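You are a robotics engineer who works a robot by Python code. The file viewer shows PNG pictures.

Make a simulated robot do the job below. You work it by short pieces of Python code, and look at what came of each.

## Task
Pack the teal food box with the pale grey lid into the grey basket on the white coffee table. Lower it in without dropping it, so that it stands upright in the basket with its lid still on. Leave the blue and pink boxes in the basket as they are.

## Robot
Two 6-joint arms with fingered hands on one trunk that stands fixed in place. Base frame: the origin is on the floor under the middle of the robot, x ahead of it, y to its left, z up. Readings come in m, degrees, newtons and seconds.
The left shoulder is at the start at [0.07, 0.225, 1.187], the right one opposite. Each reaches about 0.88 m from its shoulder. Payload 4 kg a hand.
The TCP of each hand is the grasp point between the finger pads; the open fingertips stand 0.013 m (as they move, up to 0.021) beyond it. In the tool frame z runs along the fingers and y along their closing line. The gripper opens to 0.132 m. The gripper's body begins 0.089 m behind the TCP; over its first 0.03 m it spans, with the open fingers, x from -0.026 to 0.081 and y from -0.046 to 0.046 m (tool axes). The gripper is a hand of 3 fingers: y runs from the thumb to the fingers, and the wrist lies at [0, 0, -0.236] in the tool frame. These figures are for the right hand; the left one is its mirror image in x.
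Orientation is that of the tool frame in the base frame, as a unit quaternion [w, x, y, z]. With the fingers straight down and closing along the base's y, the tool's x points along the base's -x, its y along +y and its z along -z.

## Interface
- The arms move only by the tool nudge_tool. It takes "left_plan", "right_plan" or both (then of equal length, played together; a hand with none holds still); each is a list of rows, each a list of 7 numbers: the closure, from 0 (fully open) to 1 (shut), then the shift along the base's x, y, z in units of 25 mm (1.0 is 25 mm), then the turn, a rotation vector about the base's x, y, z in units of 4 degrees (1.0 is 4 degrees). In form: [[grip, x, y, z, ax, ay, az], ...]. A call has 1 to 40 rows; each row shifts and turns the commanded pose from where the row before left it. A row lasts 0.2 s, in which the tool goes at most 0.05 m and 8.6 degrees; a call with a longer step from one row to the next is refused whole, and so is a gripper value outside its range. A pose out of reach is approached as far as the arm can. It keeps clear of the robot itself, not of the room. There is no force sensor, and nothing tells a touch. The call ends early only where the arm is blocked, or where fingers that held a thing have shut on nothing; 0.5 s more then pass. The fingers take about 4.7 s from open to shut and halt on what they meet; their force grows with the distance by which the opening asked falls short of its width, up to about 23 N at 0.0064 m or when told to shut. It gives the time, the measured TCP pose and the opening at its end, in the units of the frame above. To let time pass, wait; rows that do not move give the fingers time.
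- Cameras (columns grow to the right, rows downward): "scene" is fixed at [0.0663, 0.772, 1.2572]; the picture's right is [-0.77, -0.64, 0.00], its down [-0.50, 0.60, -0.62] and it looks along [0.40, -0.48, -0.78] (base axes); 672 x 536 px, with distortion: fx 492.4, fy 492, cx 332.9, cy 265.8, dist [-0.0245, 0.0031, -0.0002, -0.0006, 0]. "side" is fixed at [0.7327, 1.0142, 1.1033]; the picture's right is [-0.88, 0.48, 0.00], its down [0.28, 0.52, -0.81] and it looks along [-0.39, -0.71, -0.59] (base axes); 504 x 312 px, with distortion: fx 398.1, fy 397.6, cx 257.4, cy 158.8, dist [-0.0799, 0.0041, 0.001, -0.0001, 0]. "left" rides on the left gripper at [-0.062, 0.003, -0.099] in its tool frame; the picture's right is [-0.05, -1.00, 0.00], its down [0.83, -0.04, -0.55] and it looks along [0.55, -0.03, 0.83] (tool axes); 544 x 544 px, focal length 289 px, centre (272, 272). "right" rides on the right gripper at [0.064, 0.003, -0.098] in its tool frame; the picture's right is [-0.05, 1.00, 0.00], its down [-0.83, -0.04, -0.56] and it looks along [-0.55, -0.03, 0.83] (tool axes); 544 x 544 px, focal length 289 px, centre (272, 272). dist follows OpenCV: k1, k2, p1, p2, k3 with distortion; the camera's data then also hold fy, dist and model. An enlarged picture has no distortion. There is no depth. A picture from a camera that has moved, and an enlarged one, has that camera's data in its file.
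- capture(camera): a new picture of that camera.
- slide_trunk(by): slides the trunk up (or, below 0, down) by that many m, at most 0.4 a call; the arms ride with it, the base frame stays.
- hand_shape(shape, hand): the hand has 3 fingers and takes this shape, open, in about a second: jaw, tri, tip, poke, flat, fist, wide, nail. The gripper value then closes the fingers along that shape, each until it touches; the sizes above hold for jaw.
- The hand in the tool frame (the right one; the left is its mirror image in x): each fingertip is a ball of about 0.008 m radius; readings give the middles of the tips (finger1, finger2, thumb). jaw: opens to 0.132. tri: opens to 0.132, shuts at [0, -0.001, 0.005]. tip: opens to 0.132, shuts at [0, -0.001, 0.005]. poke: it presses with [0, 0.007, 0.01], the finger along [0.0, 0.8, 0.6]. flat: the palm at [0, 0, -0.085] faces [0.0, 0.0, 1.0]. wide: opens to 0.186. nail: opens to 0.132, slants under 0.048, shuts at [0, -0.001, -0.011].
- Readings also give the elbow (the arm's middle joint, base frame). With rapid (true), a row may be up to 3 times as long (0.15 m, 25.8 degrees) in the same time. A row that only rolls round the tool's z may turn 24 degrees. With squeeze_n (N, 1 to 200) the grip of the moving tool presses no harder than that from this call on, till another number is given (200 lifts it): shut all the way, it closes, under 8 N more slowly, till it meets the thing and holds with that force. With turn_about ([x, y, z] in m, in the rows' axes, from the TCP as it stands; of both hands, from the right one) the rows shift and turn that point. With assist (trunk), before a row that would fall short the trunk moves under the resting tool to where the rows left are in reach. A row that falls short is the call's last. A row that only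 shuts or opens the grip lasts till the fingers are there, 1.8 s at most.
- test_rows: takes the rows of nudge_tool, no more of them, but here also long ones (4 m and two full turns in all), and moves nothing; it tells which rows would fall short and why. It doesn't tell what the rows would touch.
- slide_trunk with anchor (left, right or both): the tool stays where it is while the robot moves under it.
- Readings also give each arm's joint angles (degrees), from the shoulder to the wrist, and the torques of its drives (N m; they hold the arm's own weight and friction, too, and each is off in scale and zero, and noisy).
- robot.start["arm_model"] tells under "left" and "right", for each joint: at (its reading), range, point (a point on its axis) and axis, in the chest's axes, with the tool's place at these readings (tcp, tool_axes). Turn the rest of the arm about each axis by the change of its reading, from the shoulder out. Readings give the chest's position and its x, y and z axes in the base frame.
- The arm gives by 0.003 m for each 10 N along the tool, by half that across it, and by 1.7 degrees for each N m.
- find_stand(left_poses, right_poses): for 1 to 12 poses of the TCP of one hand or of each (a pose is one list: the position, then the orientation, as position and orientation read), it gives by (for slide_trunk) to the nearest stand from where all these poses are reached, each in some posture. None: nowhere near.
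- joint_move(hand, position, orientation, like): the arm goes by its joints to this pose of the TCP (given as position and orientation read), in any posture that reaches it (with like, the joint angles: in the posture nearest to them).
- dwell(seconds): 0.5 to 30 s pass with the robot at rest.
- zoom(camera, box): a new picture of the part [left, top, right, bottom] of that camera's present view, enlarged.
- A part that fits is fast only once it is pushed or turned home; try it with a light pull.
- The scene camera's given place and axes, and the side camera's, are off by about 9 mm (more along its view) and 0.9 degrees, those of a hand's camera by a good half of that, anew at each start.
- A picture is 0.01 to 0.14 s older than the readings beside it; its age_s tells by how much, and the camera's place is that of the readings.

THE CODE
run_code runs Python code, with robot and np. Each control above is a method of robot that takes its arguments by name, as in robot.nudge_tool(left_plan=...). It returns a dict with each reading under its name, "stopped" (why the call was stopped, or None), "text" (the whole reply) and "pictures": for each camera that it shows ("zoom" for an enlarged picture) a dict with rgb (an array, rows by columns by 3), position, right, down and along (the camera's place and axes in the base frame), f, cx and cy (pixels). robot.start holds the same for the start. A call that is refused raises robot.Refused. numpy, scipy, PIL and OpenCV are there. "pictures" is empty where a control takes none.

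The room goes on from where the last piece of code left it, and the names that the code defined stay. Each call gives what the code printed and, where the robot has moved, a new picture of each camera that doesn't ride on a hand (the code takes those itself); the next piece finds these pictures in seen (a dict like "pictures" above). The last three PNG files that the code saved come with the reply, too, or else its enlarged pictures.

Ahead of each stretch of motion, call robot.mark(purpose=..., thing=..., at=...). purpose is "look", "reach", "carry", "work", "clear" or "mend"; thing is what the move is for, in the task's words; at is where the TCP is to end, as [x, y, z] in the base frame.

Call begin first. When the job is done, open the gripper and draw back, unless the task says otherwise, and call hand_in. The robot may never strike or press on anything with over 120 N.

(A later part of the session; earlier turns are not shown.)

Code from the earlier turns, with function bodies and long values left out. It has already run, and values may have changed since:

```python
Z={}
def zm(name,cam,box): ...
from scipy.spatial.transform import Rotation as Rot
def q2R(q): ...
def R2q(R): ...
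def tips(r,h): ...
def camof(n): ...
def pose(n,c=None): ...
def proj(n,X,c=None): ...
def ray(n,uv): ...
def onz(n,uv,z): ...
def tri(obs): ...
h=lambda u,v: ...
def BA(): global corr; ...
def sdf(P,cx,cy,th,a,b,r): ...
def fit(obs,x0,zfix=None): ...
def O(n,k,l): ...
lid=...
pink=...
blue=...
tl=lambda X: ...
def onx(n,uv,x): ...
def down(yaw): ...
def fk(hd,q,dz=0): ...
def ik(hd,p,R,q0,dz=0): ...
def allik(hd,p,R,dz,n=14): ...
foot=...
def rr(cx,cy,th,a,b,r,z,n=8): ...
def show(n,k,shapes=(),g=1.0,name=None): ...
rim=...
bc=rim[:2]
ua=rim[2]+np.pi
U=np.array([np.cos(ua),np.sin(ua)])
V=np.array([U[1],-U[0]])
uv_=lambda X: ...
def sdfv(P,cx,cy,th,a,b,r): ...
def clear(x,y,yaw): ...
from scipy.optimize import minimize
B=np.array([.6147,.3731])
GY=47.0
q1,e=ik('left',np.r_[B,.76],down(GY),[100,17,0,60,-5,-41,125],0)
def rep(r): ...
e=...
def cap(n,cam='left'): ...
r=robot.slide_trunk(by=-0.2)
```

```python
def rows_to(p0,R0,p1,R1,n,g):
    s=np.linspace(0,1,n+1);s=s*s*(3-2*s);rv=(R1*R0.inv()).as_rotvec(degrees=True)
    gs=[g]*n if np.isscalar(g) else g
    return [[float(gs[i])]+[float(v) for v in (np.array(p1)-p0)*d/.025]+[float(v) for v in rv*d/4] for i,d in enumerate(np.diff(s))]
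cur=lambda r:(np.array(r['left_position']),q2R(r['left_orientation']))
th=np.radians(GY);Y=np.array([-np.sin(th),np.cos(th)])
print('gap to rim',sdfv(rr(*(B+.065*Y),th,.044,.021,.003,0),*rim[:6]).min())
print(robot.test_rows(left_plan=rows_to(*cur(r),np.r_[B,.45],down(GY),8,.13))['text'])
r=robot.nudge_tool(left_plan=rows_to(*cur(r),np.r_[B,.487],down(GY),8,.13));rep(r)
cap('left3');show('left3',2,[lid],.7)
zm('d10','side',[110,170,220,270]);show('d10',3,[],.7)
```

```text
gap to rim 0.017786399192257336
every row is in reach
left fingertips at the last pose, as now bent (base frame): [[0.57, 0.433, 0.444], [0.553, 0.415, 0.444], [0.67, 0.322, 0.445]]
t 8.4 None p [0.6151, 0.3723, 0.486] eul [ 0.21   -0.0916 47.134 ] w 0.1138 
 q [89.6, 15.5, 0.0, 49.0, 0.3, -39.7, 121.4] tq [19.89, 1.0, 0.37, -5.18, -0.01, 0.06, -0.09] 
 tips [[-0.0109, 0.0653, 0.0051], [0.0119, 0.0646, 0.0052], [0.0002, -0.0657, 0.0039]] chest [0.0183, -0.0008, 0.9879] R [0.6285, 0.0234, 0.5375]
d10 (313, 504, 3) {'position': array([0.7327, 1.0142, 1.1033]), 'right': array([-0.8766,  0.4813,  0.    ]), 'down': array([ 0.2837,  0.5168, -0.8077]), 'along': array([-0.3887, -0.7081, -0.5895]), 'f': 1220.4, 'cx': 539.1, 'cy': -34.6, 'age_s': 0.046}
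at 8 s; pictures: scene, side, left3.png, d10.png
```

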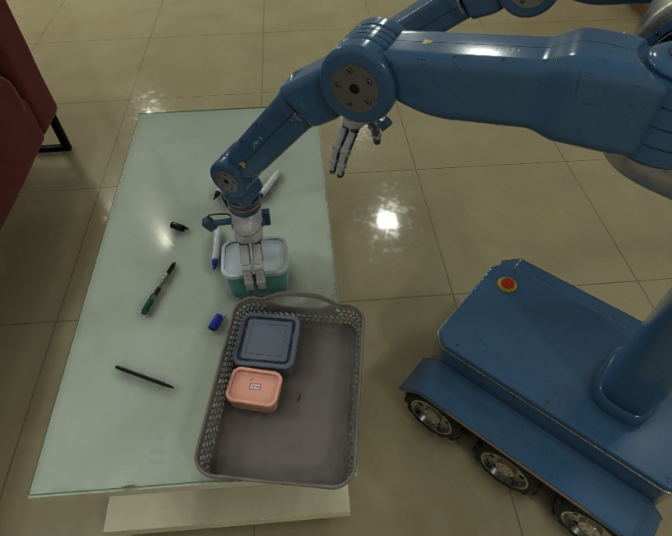

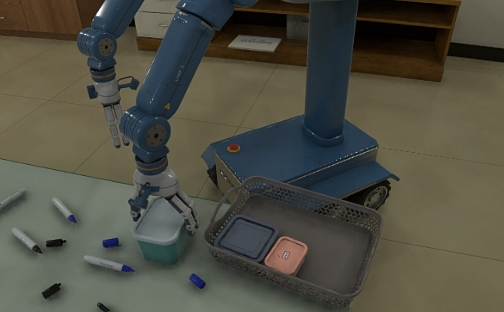

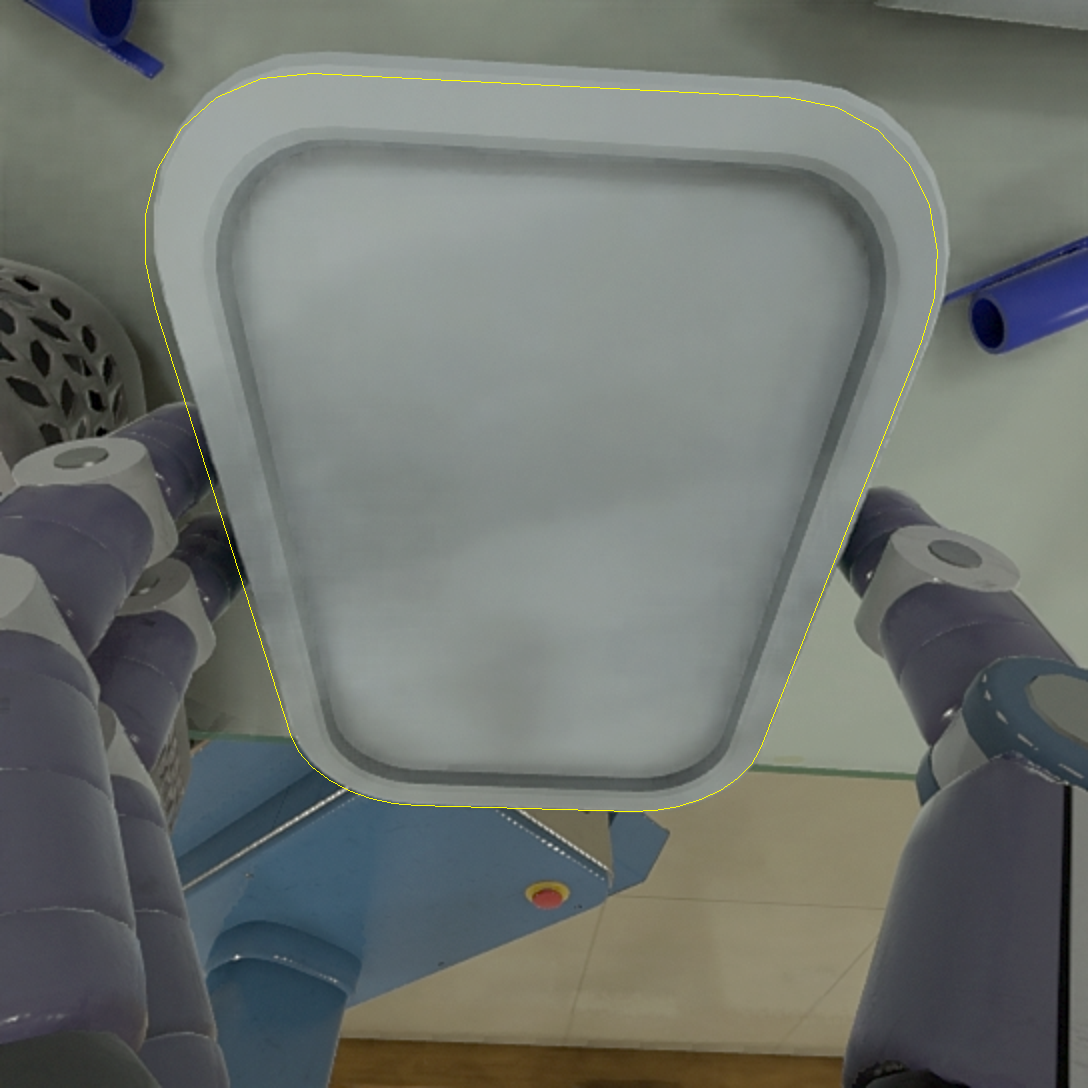

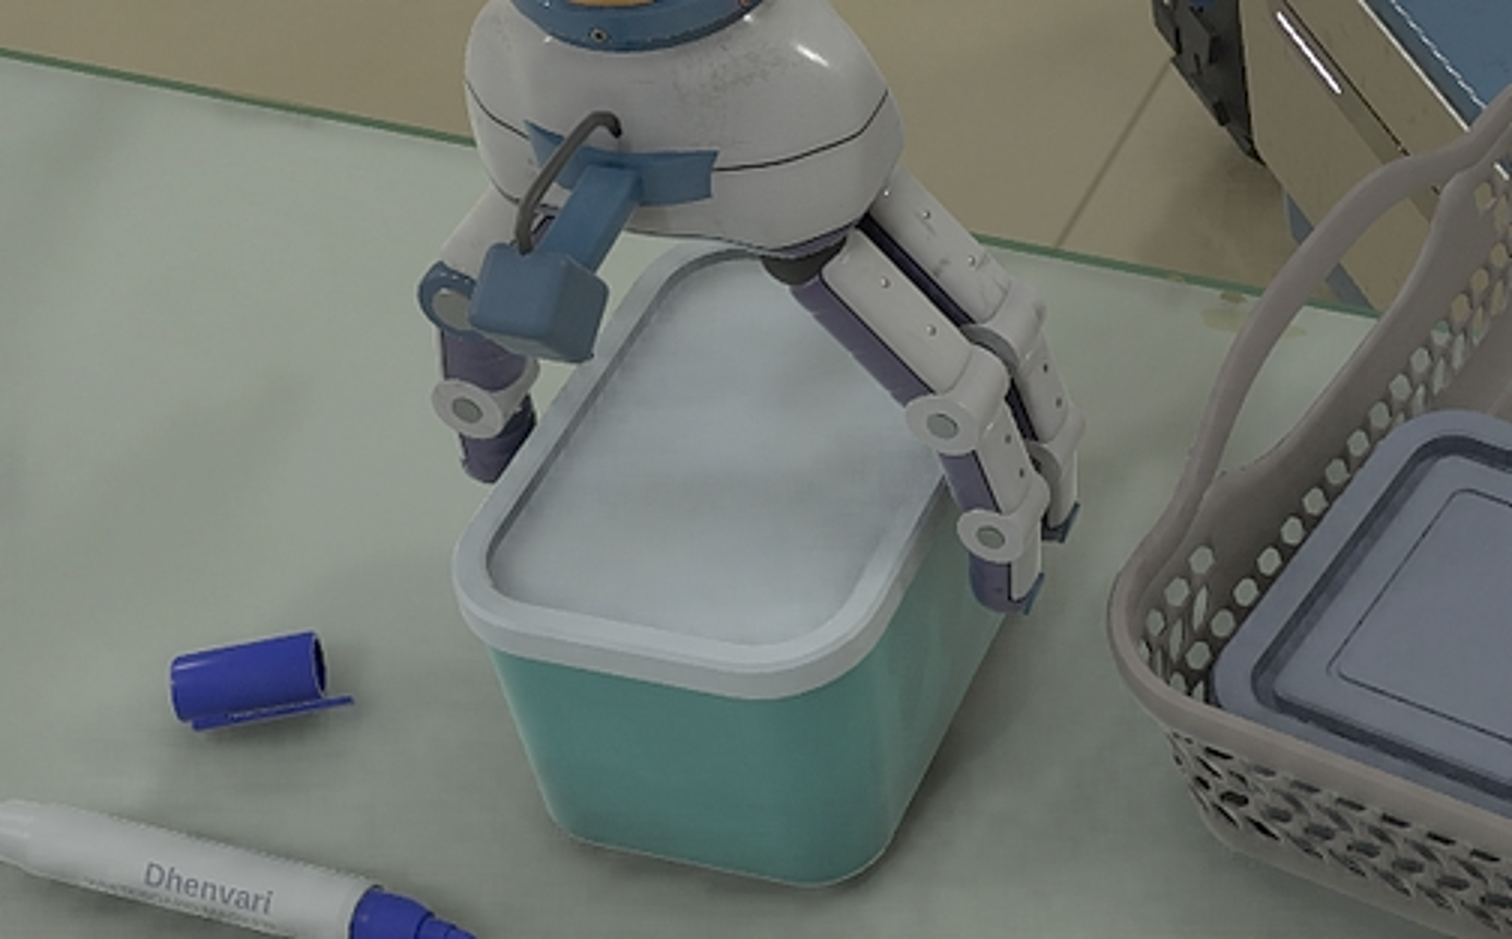

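```python
Lp,LR=cur(r)
def ontx(n,uv,x):
    o,d=ray(n,uv);o=tl(o);d=LR.inv().apply(d);return o+d*(x-o[0])/d[0]
t3=lambda u,v:(u/3,v/3)
print('f dist',tl(tri([('d10',t3(990,536)),('left3',h(80,457))])))
print('t dist',tl(tri([('d10',t3(466,408)),('left3',h(955,553))])))
print('t mid',tl(tri([('d10',t3(455,308)),('left3',h(1095,708))])))
print('f',ontx('d10',t3(990,536),-.0215),ontx('d10',t3(940,425),-.0225))
print('t',ontx('d10',t3(466,408),-.011),ontx('d10',t3(455,308),-.012))
print('hand cam: f dist',ontx('left3',h(80,457),-.0215),'open',ontx('left3',h(62,457),-.0215),'inner edge',ontx('left3',h(147,448),-.0215))
print('hand cam: t dist',ontx('left3',h(955,553),-.011),'open',ontx('left3',h(983,553),-.011),'inner edge',ontx('left3',h(890,548),-.011))
print('mid inner edges',ontx('left3',h(42,580),-.0225),ontx('left3',h(965,700),-.012))
```

```text
f dist [-0.0211  0.0684 -0.0159]
t dist [-0.0146 -0.0623 -0.0216]
t mid [-0.0136 -0.0599 -0.0512]
f [-0.0215  0.069  -0.0174] [-0.0225  0.0618 -0.051 ]
t [-0.011  -0.0651 -0.0181] [-0.012  -0.0602 -0.0513]
hand cam: f dist [-0.0215  0.0686 -0.015 ] open [-0.0215  0.071  -0.0152] inner edge [-0.0215  0.0611 -0.0111]
hand cam: t dist [-0.011  -0.0673 -0.0154] open [-0.011  -0.0721 -0.0151] inner edge [-0.011  -0.0569 -0.0147]
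mid inner edges [-0.0225  0.0525 -0.0449] [-0.012  -0.0487 -0.0476]
at 8 s; pictures: none, as the robot has not moved
```

```python
robot.mark(purpose='reach',thing='teal food box',at=[B[0],B[1],.47])
p,R=cur(r)
rows=rows_to(p,R,p+[0,0,-.0165],R,3,.13)+[[1,0,0,0,0,0,0]]
r=robot.nudge_tool(left_plan=rows,squeeze_n=15);rep(r)
cap('left4');show('left4',2,[lid],.7)
zm('d11','side',[110,170,220,270]);show('d11',3,[lid,foot],.7)
zm('s8','scene',[200,215,320,315]);show('s8',2,[lid,foot],.7)
```

```text
t 11.0 None p [0.6144, 0.3733, 0.4689] eul [ 0.2558  0.0134 47.1342] w 0.0873 
 q [86.0, 15.1, 0.0, 44.8, 1.6, -40.5, 120.8] tq [20.52, 0.42, 0.38, -5.22, -0.11, 0.14, -0.01] 
 tips [[-0.0118, 0.0522, 0.0053], [0.0127, 0.0504, 0.0056], [0.0001, -0.0525, 0.0044]] chest [0.0183, -0.0008, 0.9879] R [0.6285, 0.0234, 0.5374]
d11 (313, 504, 3) {'position': array([0.7327, 1.0142, 1.1033]), 'right': array([-0.8766,  0.4813,  0.    ]), 'down': array([ 0.2837,  0.5168, -0.8077]), 'along': array([-0.3887, -0.7081, -0.5895]), 'f': 1220.4, 'cx': 539.1, 'cy': -34.6, 'age_s': 0.039}
s8 (538, 672, 3) {'position': array([0.0663, 0.772 , 1.2572]), 'right': array([-0.7661, -0.6427,  0.    ]), 'down': array([-0.5018,  0.5981, -0.6248]), 'along': array([ 0.4016, -0.4787, -0.7808]), 'f': 2639.1, 'cx': 727.0, 'cy': 272.9, 'age_s': 0.09}
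at 11 s; pictures: scene, side, left4.png, d11.png, s8.png
```

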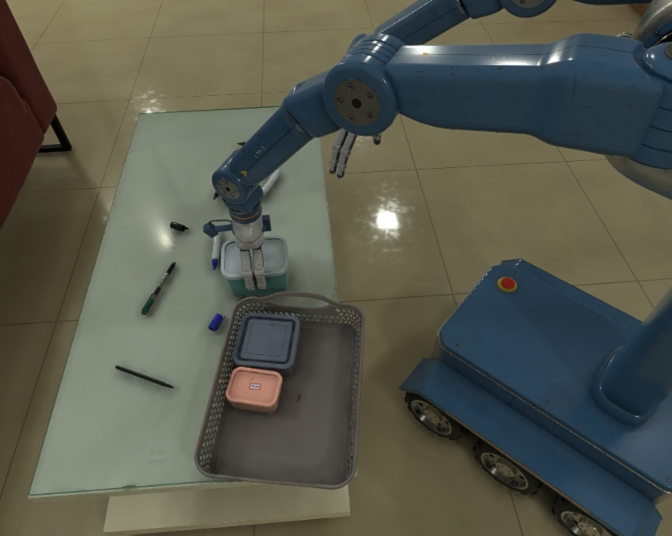

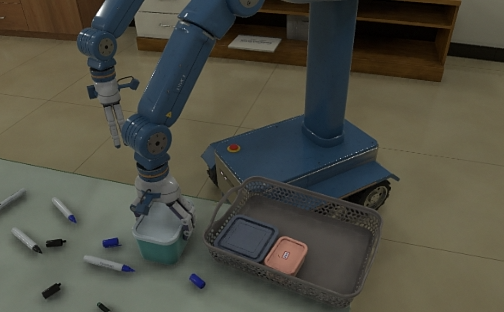

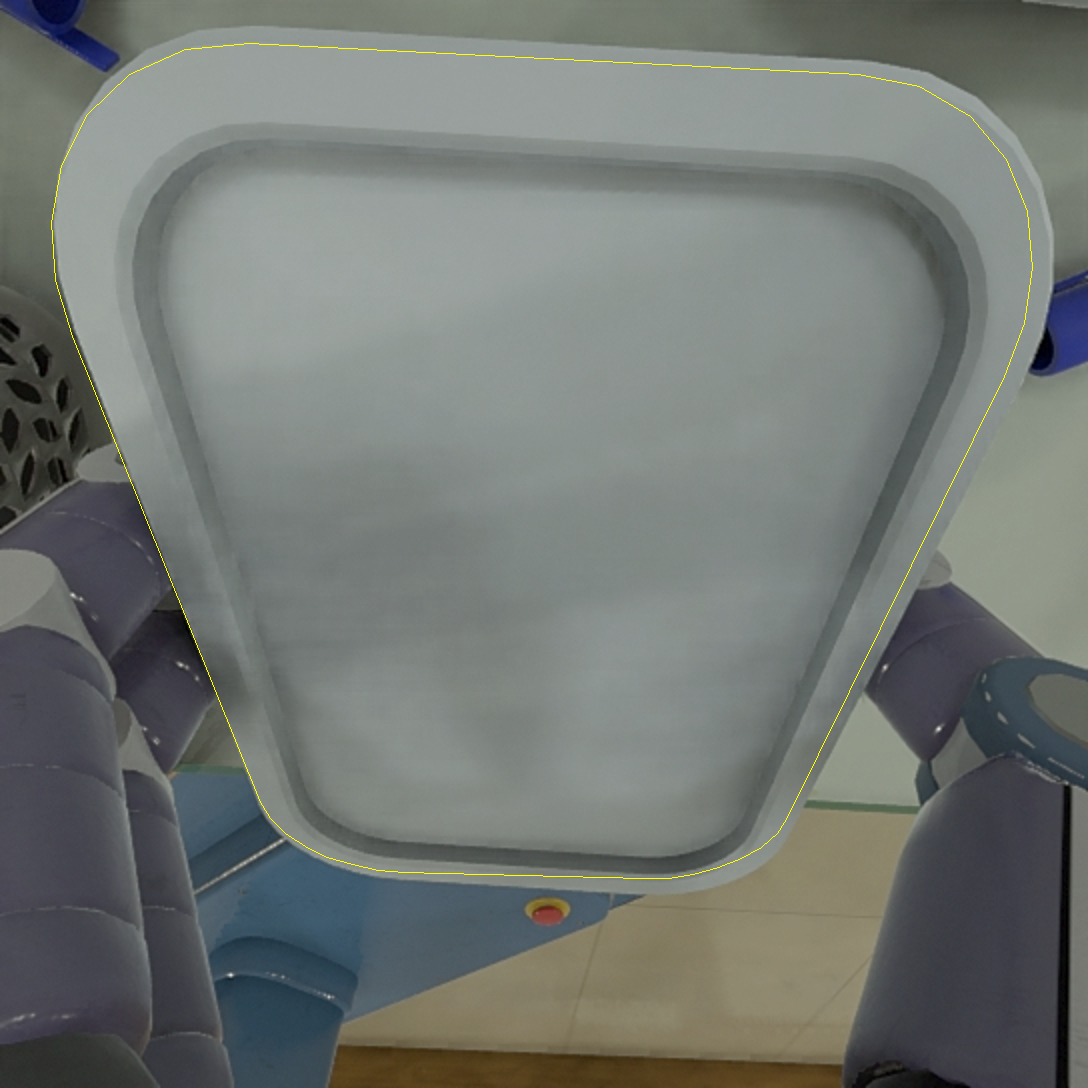

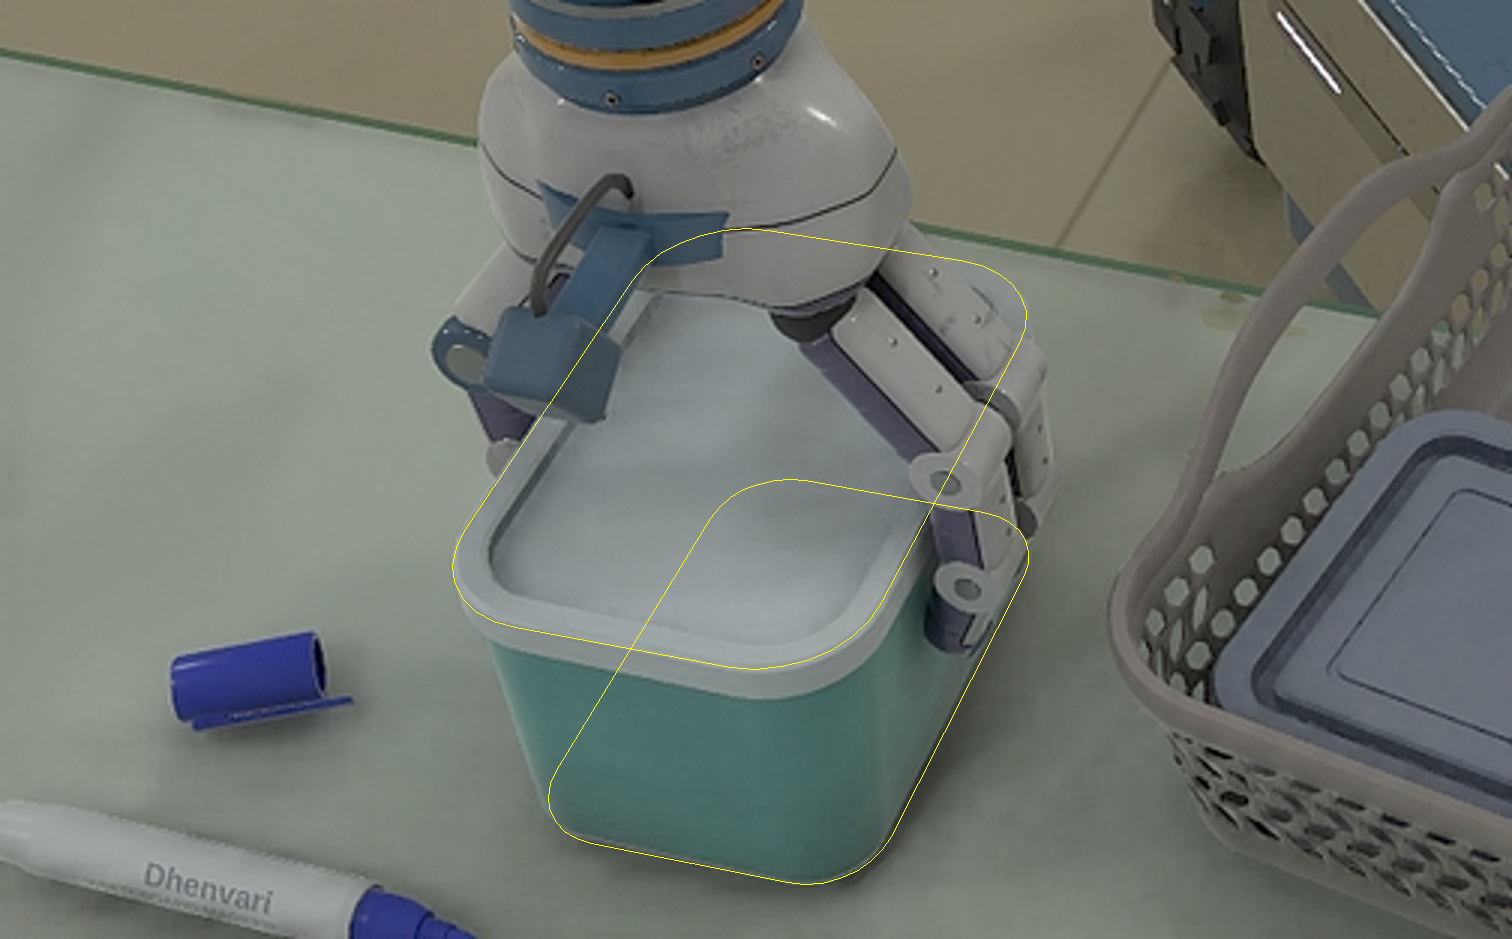

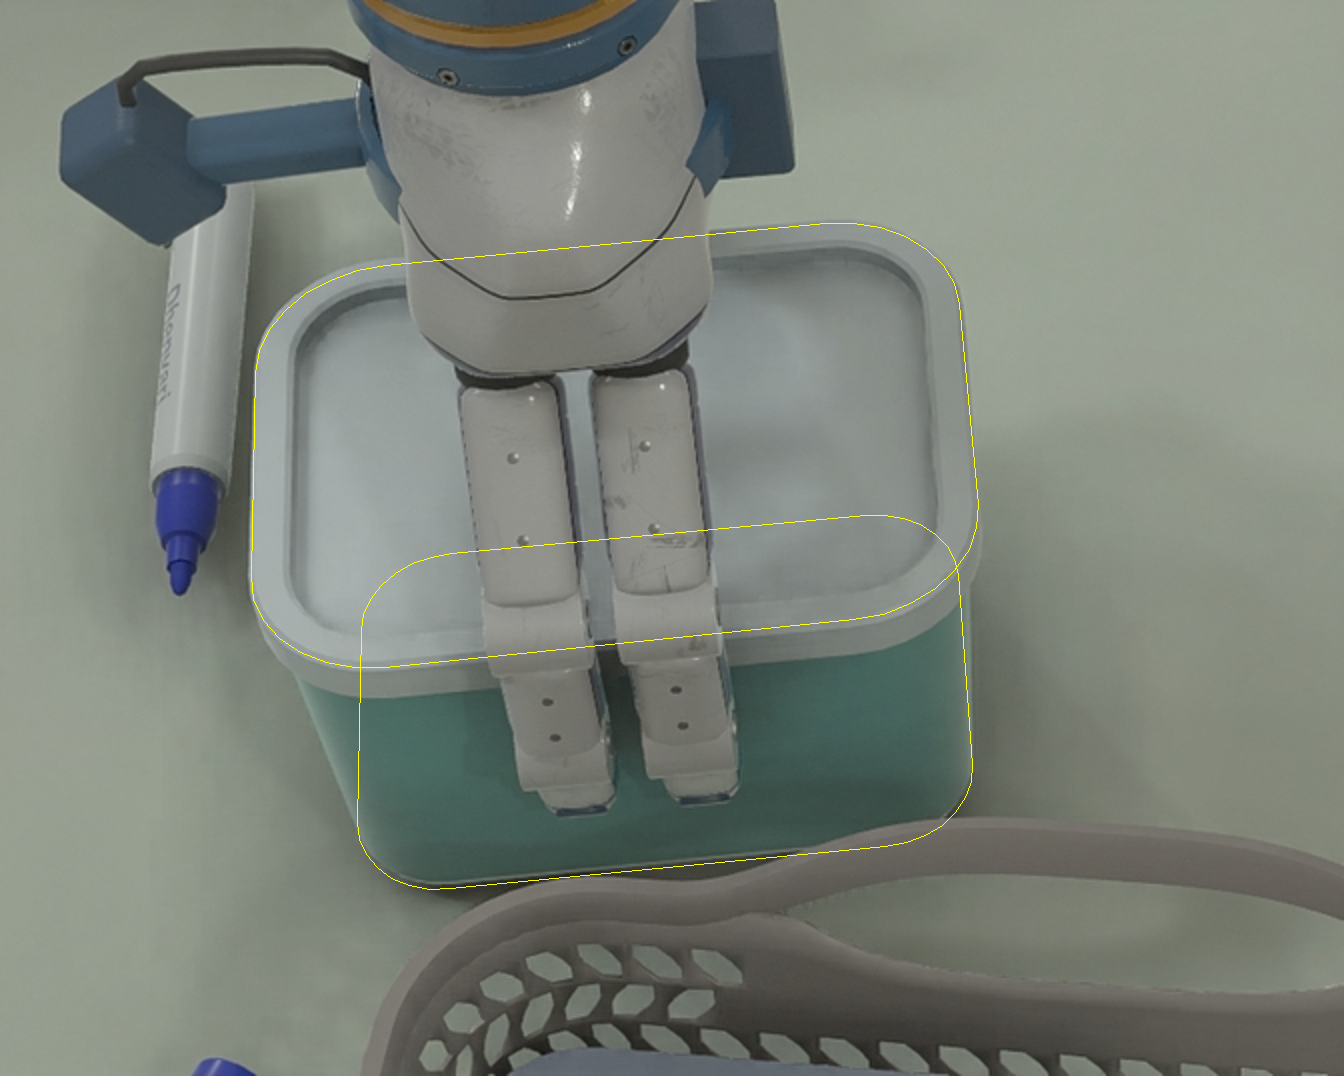

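```python
rg=r;PG,RG=cur(r)
robot.mark(purpose='carry',thing='teal food box',at=[.308,.571,.472])
r=robot.slide_trunk(by=0.15);rep(r)
cap('left5');show('left5',2,[],.7)
zm('d12','side',[100,120,230,260]);show('d12',3,[],.7)
p,R=cur(r);q=r['left_joint angles']
for s in np.linspace(0,1,11):
    P=p+(np.array([.308,.571,.555])-p)*[s,s,s**3];q,e=ik('left',P,down(47+s*70),q,-.05);print(P,np.round(q),round(e,1))
for z in [.53,.5,.47]:
    q,e=ik('left',np.array([.308,.571,z]),down(117),q,-.05);print(z,np.round(q),round(e,1))
```

```text
t 13.6 None p [0.6153, 0.3719, 0.6176] eul [ 0.0452  0.1052 46.5176] w 0.0861 
 q [86.7, 15.2, 0.0, 46.5, 1.7, -39.3, 120.0] tq [20.9, 1.09, 0.37, -5.52, -0.15, 0.09, 0.0] 
 tips [[-0.0126, 0.0502, 0.0046], [0.0119, 0.0498, 0.0055], [-0.0004, -0.0529, 0.0044]] chest [0.0219, 0.0001, 1.1371] R [0.6279, 0.0224, 0.6873]
d12 (313, 504, 3) {'position': array([0.7327, 1.0142, 1.1033]), 'right': array([-0.8766,  0.4813,  0.    ]), 'down': array([ 0.2837,  0.5168, -0.8077]), 'along': array([-0.3887, -0.7081, -0.5895]), 'f': 873.6, 'cx': 457.7, 'cy': 86.4, 'age_s': 0.039}
[0.6153 0.3719 0.6176] [ 85.  15.   0.  44.   2. -41. 121.] 0.0
[0.5846 0.3918 0.6175] [ 90.  18.   0.  55.   0. -35. 126.] 0.0
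[0.5538 0.4117 0.6171] [ 93.  22.   0.  64.  -3. -29. 131.] 0.0
[0.5231 0.4316 0.6159] [ 96.  27.   0.  70.  -6. -25. 137.] 0.0
[0.4924 0.4515 0.6136] [ 97.  31.   0.  75. -11. -21. 144.] 0.0
[0.4617 0.4714 0.6098] [ 99.  37.   0.  79. -16. -19. 151.] 0.0
[0.4309 0.4914 0.6041] [ 99.  42.   0.  82. -22. -16. 159.] 0.0
[0.4002 0.5113 0.5961] [ 99.  47.   0.  83. -27. -15. 165.] 0.0
[0.3695 0.5312 0.5855] [ 98.  52.   0.  83. -27. -13. 169.] 0.0
[0.3387 0.5511 0.572 ] [ 95.  55.   0.  82. -20. -12. 164.] 0.0
[0.308 0.571 0.555] [ 90.  57.   0.  79.   1. -11. 149.] 0.0
0.53 [ 82.  52.   0.  74.  30. -13. 126.] 0.0
0.5 [ 73.  46.   0.  66.  47. -17. 116.] 0.0
0.47 [ 64.  42.   0.  58.  55. -21. 115.] 0.0
at 14 s; pictures: scene, side, left5.png, d12.png
```

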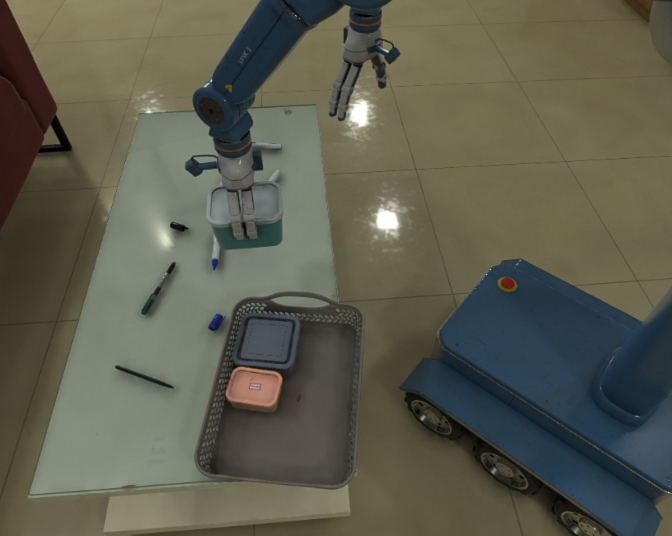

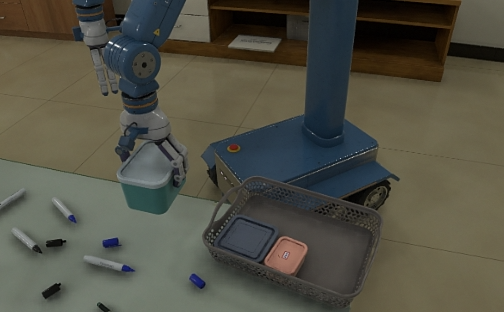

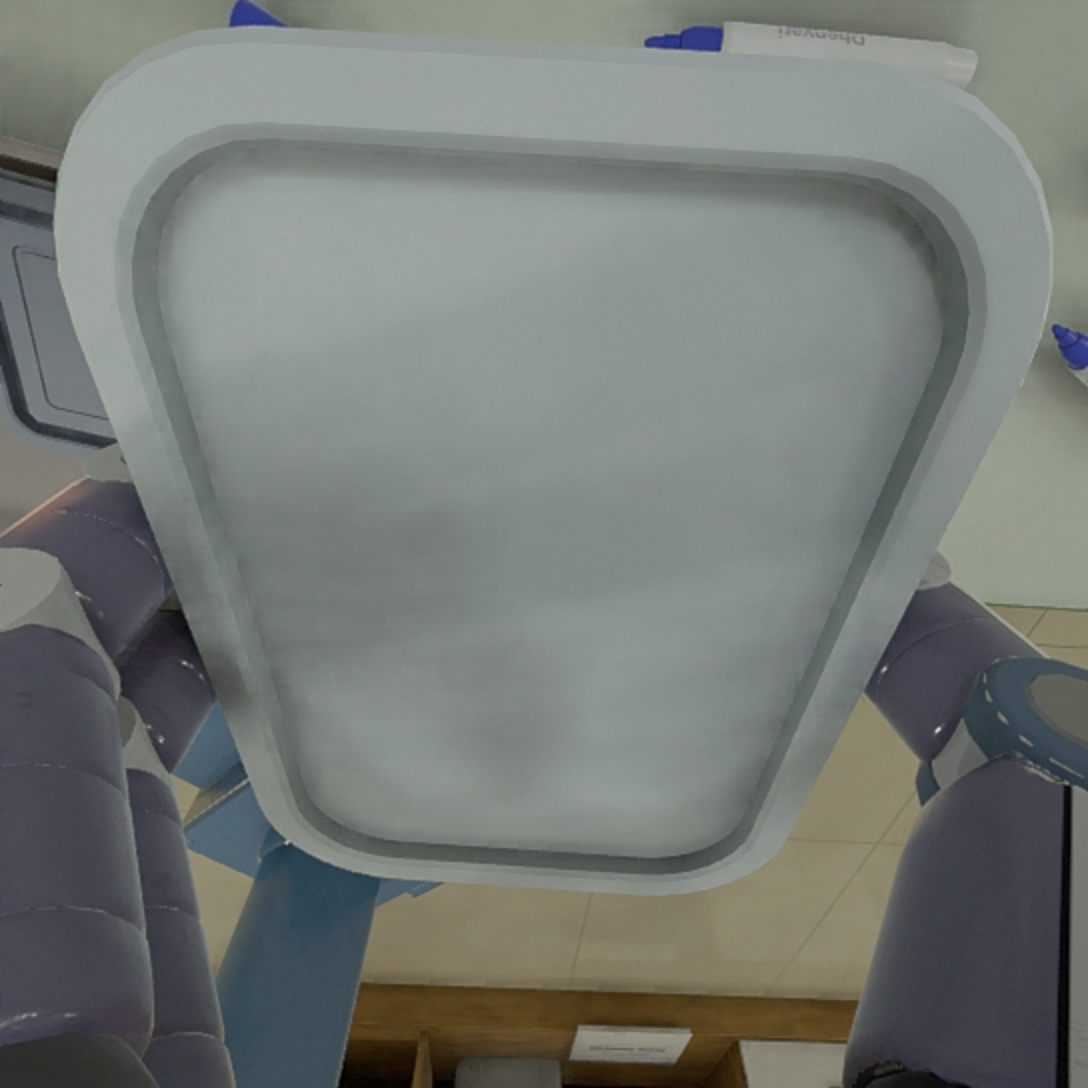

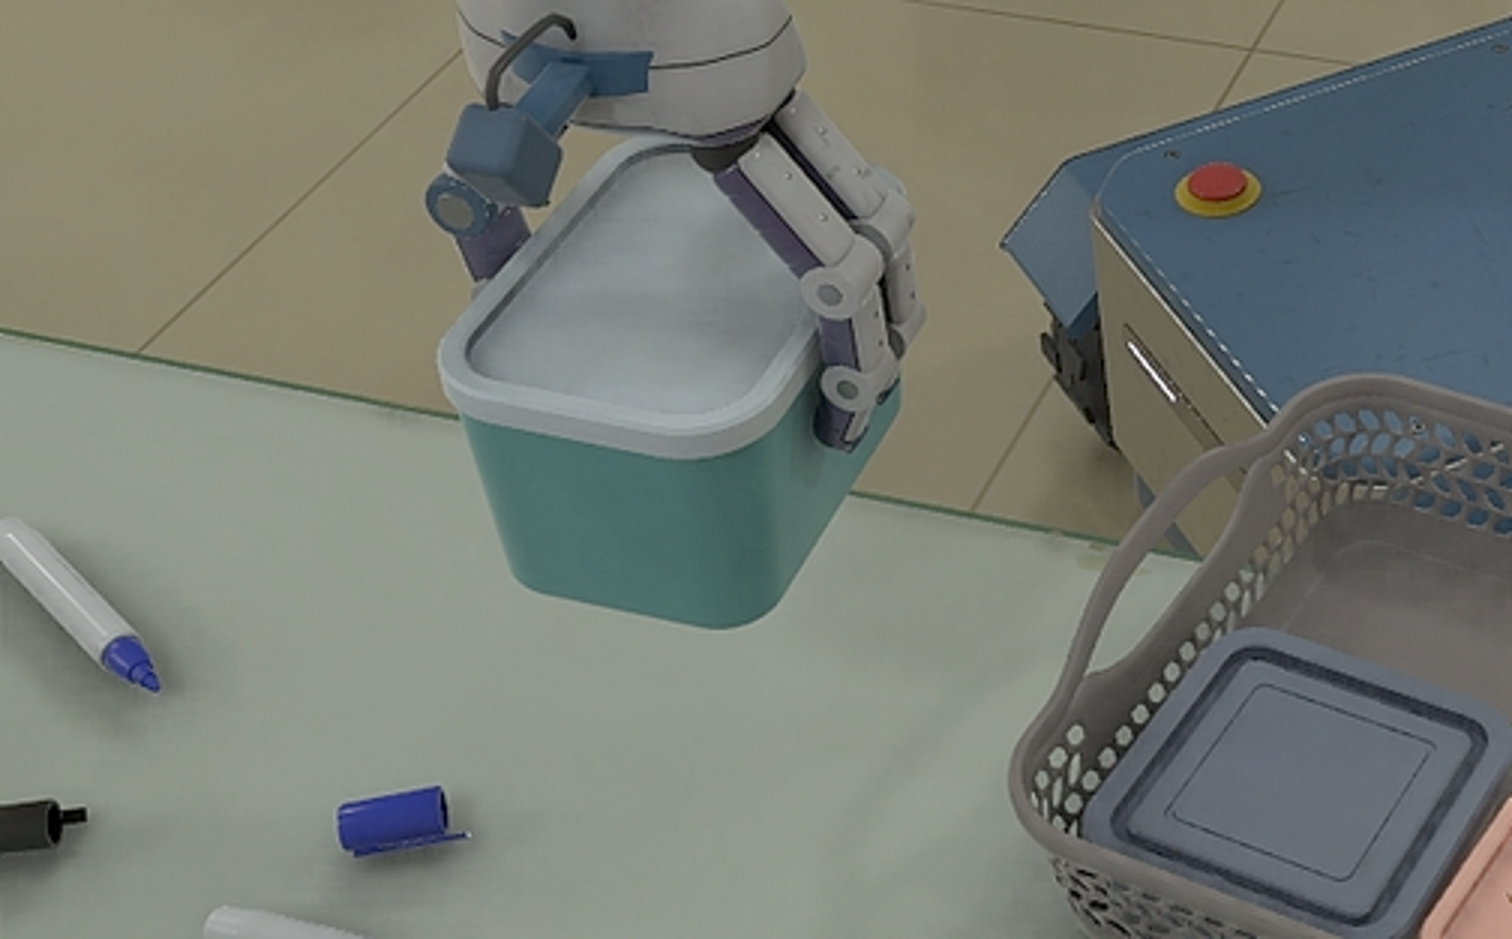

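```python
def clear(x,y,yaw):
    th=np.radians(yaw);Y=np.array([-np.sin(th),np.cos(th)])
    ft=rr(x,y,th,.1215,.0856,.018,0,12);bd=rr(x,y,th,.126,.090,.02,0,12)
    dens=lambda P:np.concatenate([P[:-1]+t*(P[1:]-P[:-1]) for t in np.linspace(0,1,12)])
    f=dens(rr(x+.064*Y[0],y+.064*Y[1],th,.044,.02,.006,0));t=dens(rr(x-.063*Y[0],y-.063*Y[1],th,.02,.02,.008,0))
    fl=(*rim[:3],.297,.211,.02);mid=(*rim[:3],.315,.229,.028)
    return np.array([-sdfv(ft,*fl).max(),sdfv(dens(bd),*pink[:6]).min(),sdfv(dens(bd),*blue[:6]).min(),-sdfv(f,*mid).max(),sdfv(t,*pink[:6]).min()])
best={}
for yaw in [52,56,60,64,110,113,116,119,122,125]:
    s=minimize(lambda p:-clear(*p,yaw).min(),bc+.075*U-.033*V,method='Nelder-Mead',options=dict(xatol=1e-5,fatol=1e-6));best[yaw]=s.x
    print(yaw,s.x,uv_(s.x),clear(*s.x,yaw))
PY=116;T=best[PY]
def path_rows(Ps,Rs,g):
    return [[float(g if np.isscalar(g) else g[i])]+[float(v) for v in (Ps[i+1]-Ps[i])/.025]+[float(v) for v in (Rs[i+1]*Rs[i].inv()).as_rotvec(degrees=True)/4] for i in range(len(Ps)-1)]
n=22;t=np.linspace(0,1,n+1);s=t*t*(3-2*t)
p,R=cur(r);rv=(down(PY)*R.inv()).as_rotvec()
Ps=[p+(np.r_[T,.548]-p)*[a,a,a**2] for a in s];Rs=[Rot.from_rotvec(rv*a**1.2)*R for a in s]
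q=r['left_joint angles']
for P,Rr in zip(Ps[::2],Rs[::2]):
    q,e=ik('left',P+[0,0,.004],Rr,q,-.05);print(P,np.round(q),round(e,1))
rows=path_rows(Ps,Rs,1)
print(robot.test_rows(left_plan=rows+[[1,0,0,-3.05,0,0,0]])['text'])
```

```text
52 [0.308  0.5691] [ 0.0755 -0.0332] [0.0063 0.0063 0.0703 0.0063 0.0184]
56 [0.3103 0.5695] [ 0.0746 -0.0311] [0.0077 0.0077 0.0692 0.0077 0.0122]
60 [0.3103 0.5704] [ 0.0753 -0.0306] [0.0077 0.0106 0.0693 0.0077 0.0077]
64 [0.3072 0.5718] [ 0.0783 -0.0323] [0.0059 0.0163 0.0717 0.0059 0.0059]
110 [0.3138 0.5727] [ 0.0751 -0.0264] [0.0076 0.0076 0.0435 0.0123 0.0076]
113 [0.3114 0.5703] [ 0.0746 -0.0298] [0.0089 0.0089 0.044  0.0089 0.0101]
116 [0.3097 0.571 ] [ 0.0761 -0.0307] [0.0082 0.0082 0.0457 0.0082 0.015 ]
119 [0.3077 0.5718] [ 0.0779 -0.0318] [0.0074 0.0073 0.0479 0.0073 0.0201]
122 [0.3058 0.5726] [ 0.0797 -0.033 ] [0.0067 0.0067 0.0503 0.0067 0.0252]
125 [0.304  0.5732] [ 0.0812 -0.034 ] [0.0064 0.0064 0.0526 0.0064 0.0301]
[0.6153 0.3719 0.6176] [ 86.  15.   0.  45.   2. -41. 120.] 0.0
[0.6082 0.3765 0.6176] [ 87.  16.   0.  48.   1. -40. 121.] 0.0
[0.5887 0.3893 0.6171] [ 90.  18.   0.  55.   0. -36. 122.] 0.0
[0.5595 0.4083 0.6153] [ 93.  22.   0.  63.  -2. -30. 126.] 0.0
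[0.5235 0.4317 0.6113] [ 96.  27.   0.  70.  -6. -25. 132.] 0.0
[0.4833 0.4579 0.6046] [ 97.  33.   0.  76. -11. -21. 139.] 0.0
[0.4417 0.485  0.5951] [ 97.  39.   0.  80. -16. -17. 148.] 0.0
[0.4016 0.5112 0.5835] [ 97.  46.   0.  81. -20. -14. 156.] 0.0
[0.3655 0.5347 0.5711] [ 95.  51.   0.  81. -17. -12. 158.] 0.0
[0.3364 0.5537 0.5596] [ 92.  54.   0.  80.  -9. -11. 154.] 0.0
[0.3168 0.5664 0.5512] [ 90.  55.   0.  79.   1. -11. 147.] 0.0
[0.3097 0.571  0.548 ] [ 89.  56.   0.  78.   6. -11. 144.] 0.0
every row is in reach
left fingertips at the last pose, as now bent (base frame): [[0.26, 0.561, 0.469], [0.27, 0.539, 0.468], [0.357, 0.596, 0.47]]
at 14 s; pictures: scene, side
```

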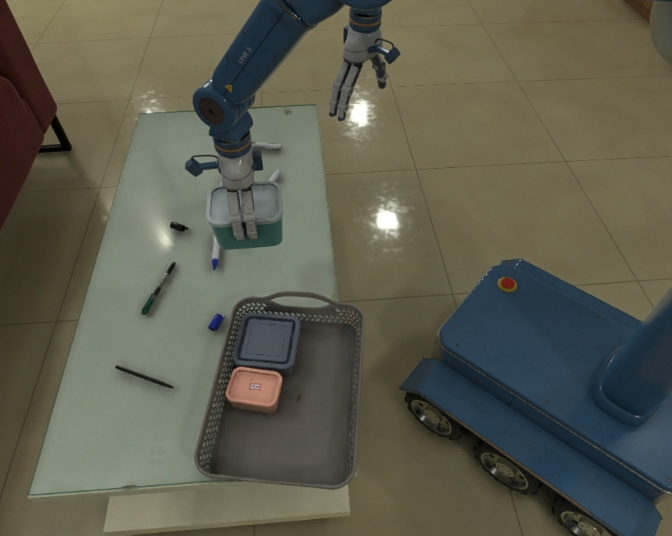

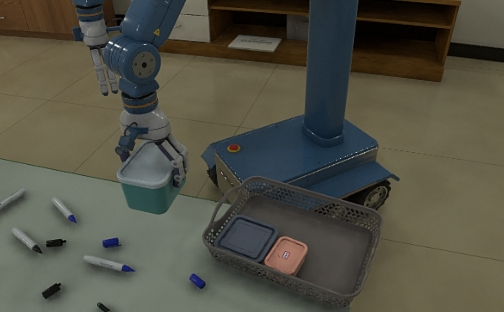

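```python
robot.mark(purpose='carry',thing='teal food box',at=[float(T[0]),float(T[1]),.472])
r=robot.nudge_tool(left_plan=rows);rep(r)
p,R=cur(r)
def boxat(p,yaw): 
    dz=p[2]-PG[2];return [(p[0],p[1],np.radians(yaw),.136,.1,.025,.5+dz),(p[0],p[1],np.radians(yaw),.1215,.0856,.018,.4194+dz)]
sh=boxat(p,PY)+[rim,pink,(*T,np.radians(PY),.1215,.0856,.018,.421)]
cap('left6');show('left6',2,[rim,pink],.7)
zm('d13','side',[235,150,405,312]);show('d13',3,sh,.7)
zm('s9','scene',[180,320,400,500]);show('s9',2,sh,.7)
```

```text
t 18.4 None p [0.3101, 0.5733, 0.55] eul [  0.1071  -0.6076 116.4016] w 0.086 
 q [86.7, 54.4, 0.0, 76.8, 15.6, -11.0, 136.7] tq [9.7, 1.02, 0.33, -2.59, -0.09, 0.17, -0.06] 
 tips [[-0.0126, 0.0502, 0.0046], [0.0119, 0.0498, 0.0055], [-0.0004, -0.0529, 0.0044]] chest [0.0214, -0.0, 1.1371] R [0.6282, 0.0224, 0.6881]
d13 (313, 504, 3) {'position': array([0.7327, 1.0142, 1.1033]), 'right': array([-0.8766,  0.4813,  0.    ]), 'down': array([ 0.2837,  0.5168, -0.8077]), 'along': array([-0.3887, -0.7081, -0.5895]), 'f': 750.2, 'cx': 130.8, 'cy': 16.9, 'age_s': 0.075}
s9 (538, 672, 3) {'position': array([0.0663, 0.772 , 1.2572]), 'right': array([-0.7661, -0.6427,  0.    ]), 'down': array([-0.5018,  0.5981, -0.6248]), 'along': array([ 0.4016, -0.4787, -0.7808]), 'f': 1454.9, 'cx': 463.5, 'cy': -160.3, 'age_s': 0.06}
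at 18 s; pictures: scene, side, left6.png, d13.png, s9.png
```

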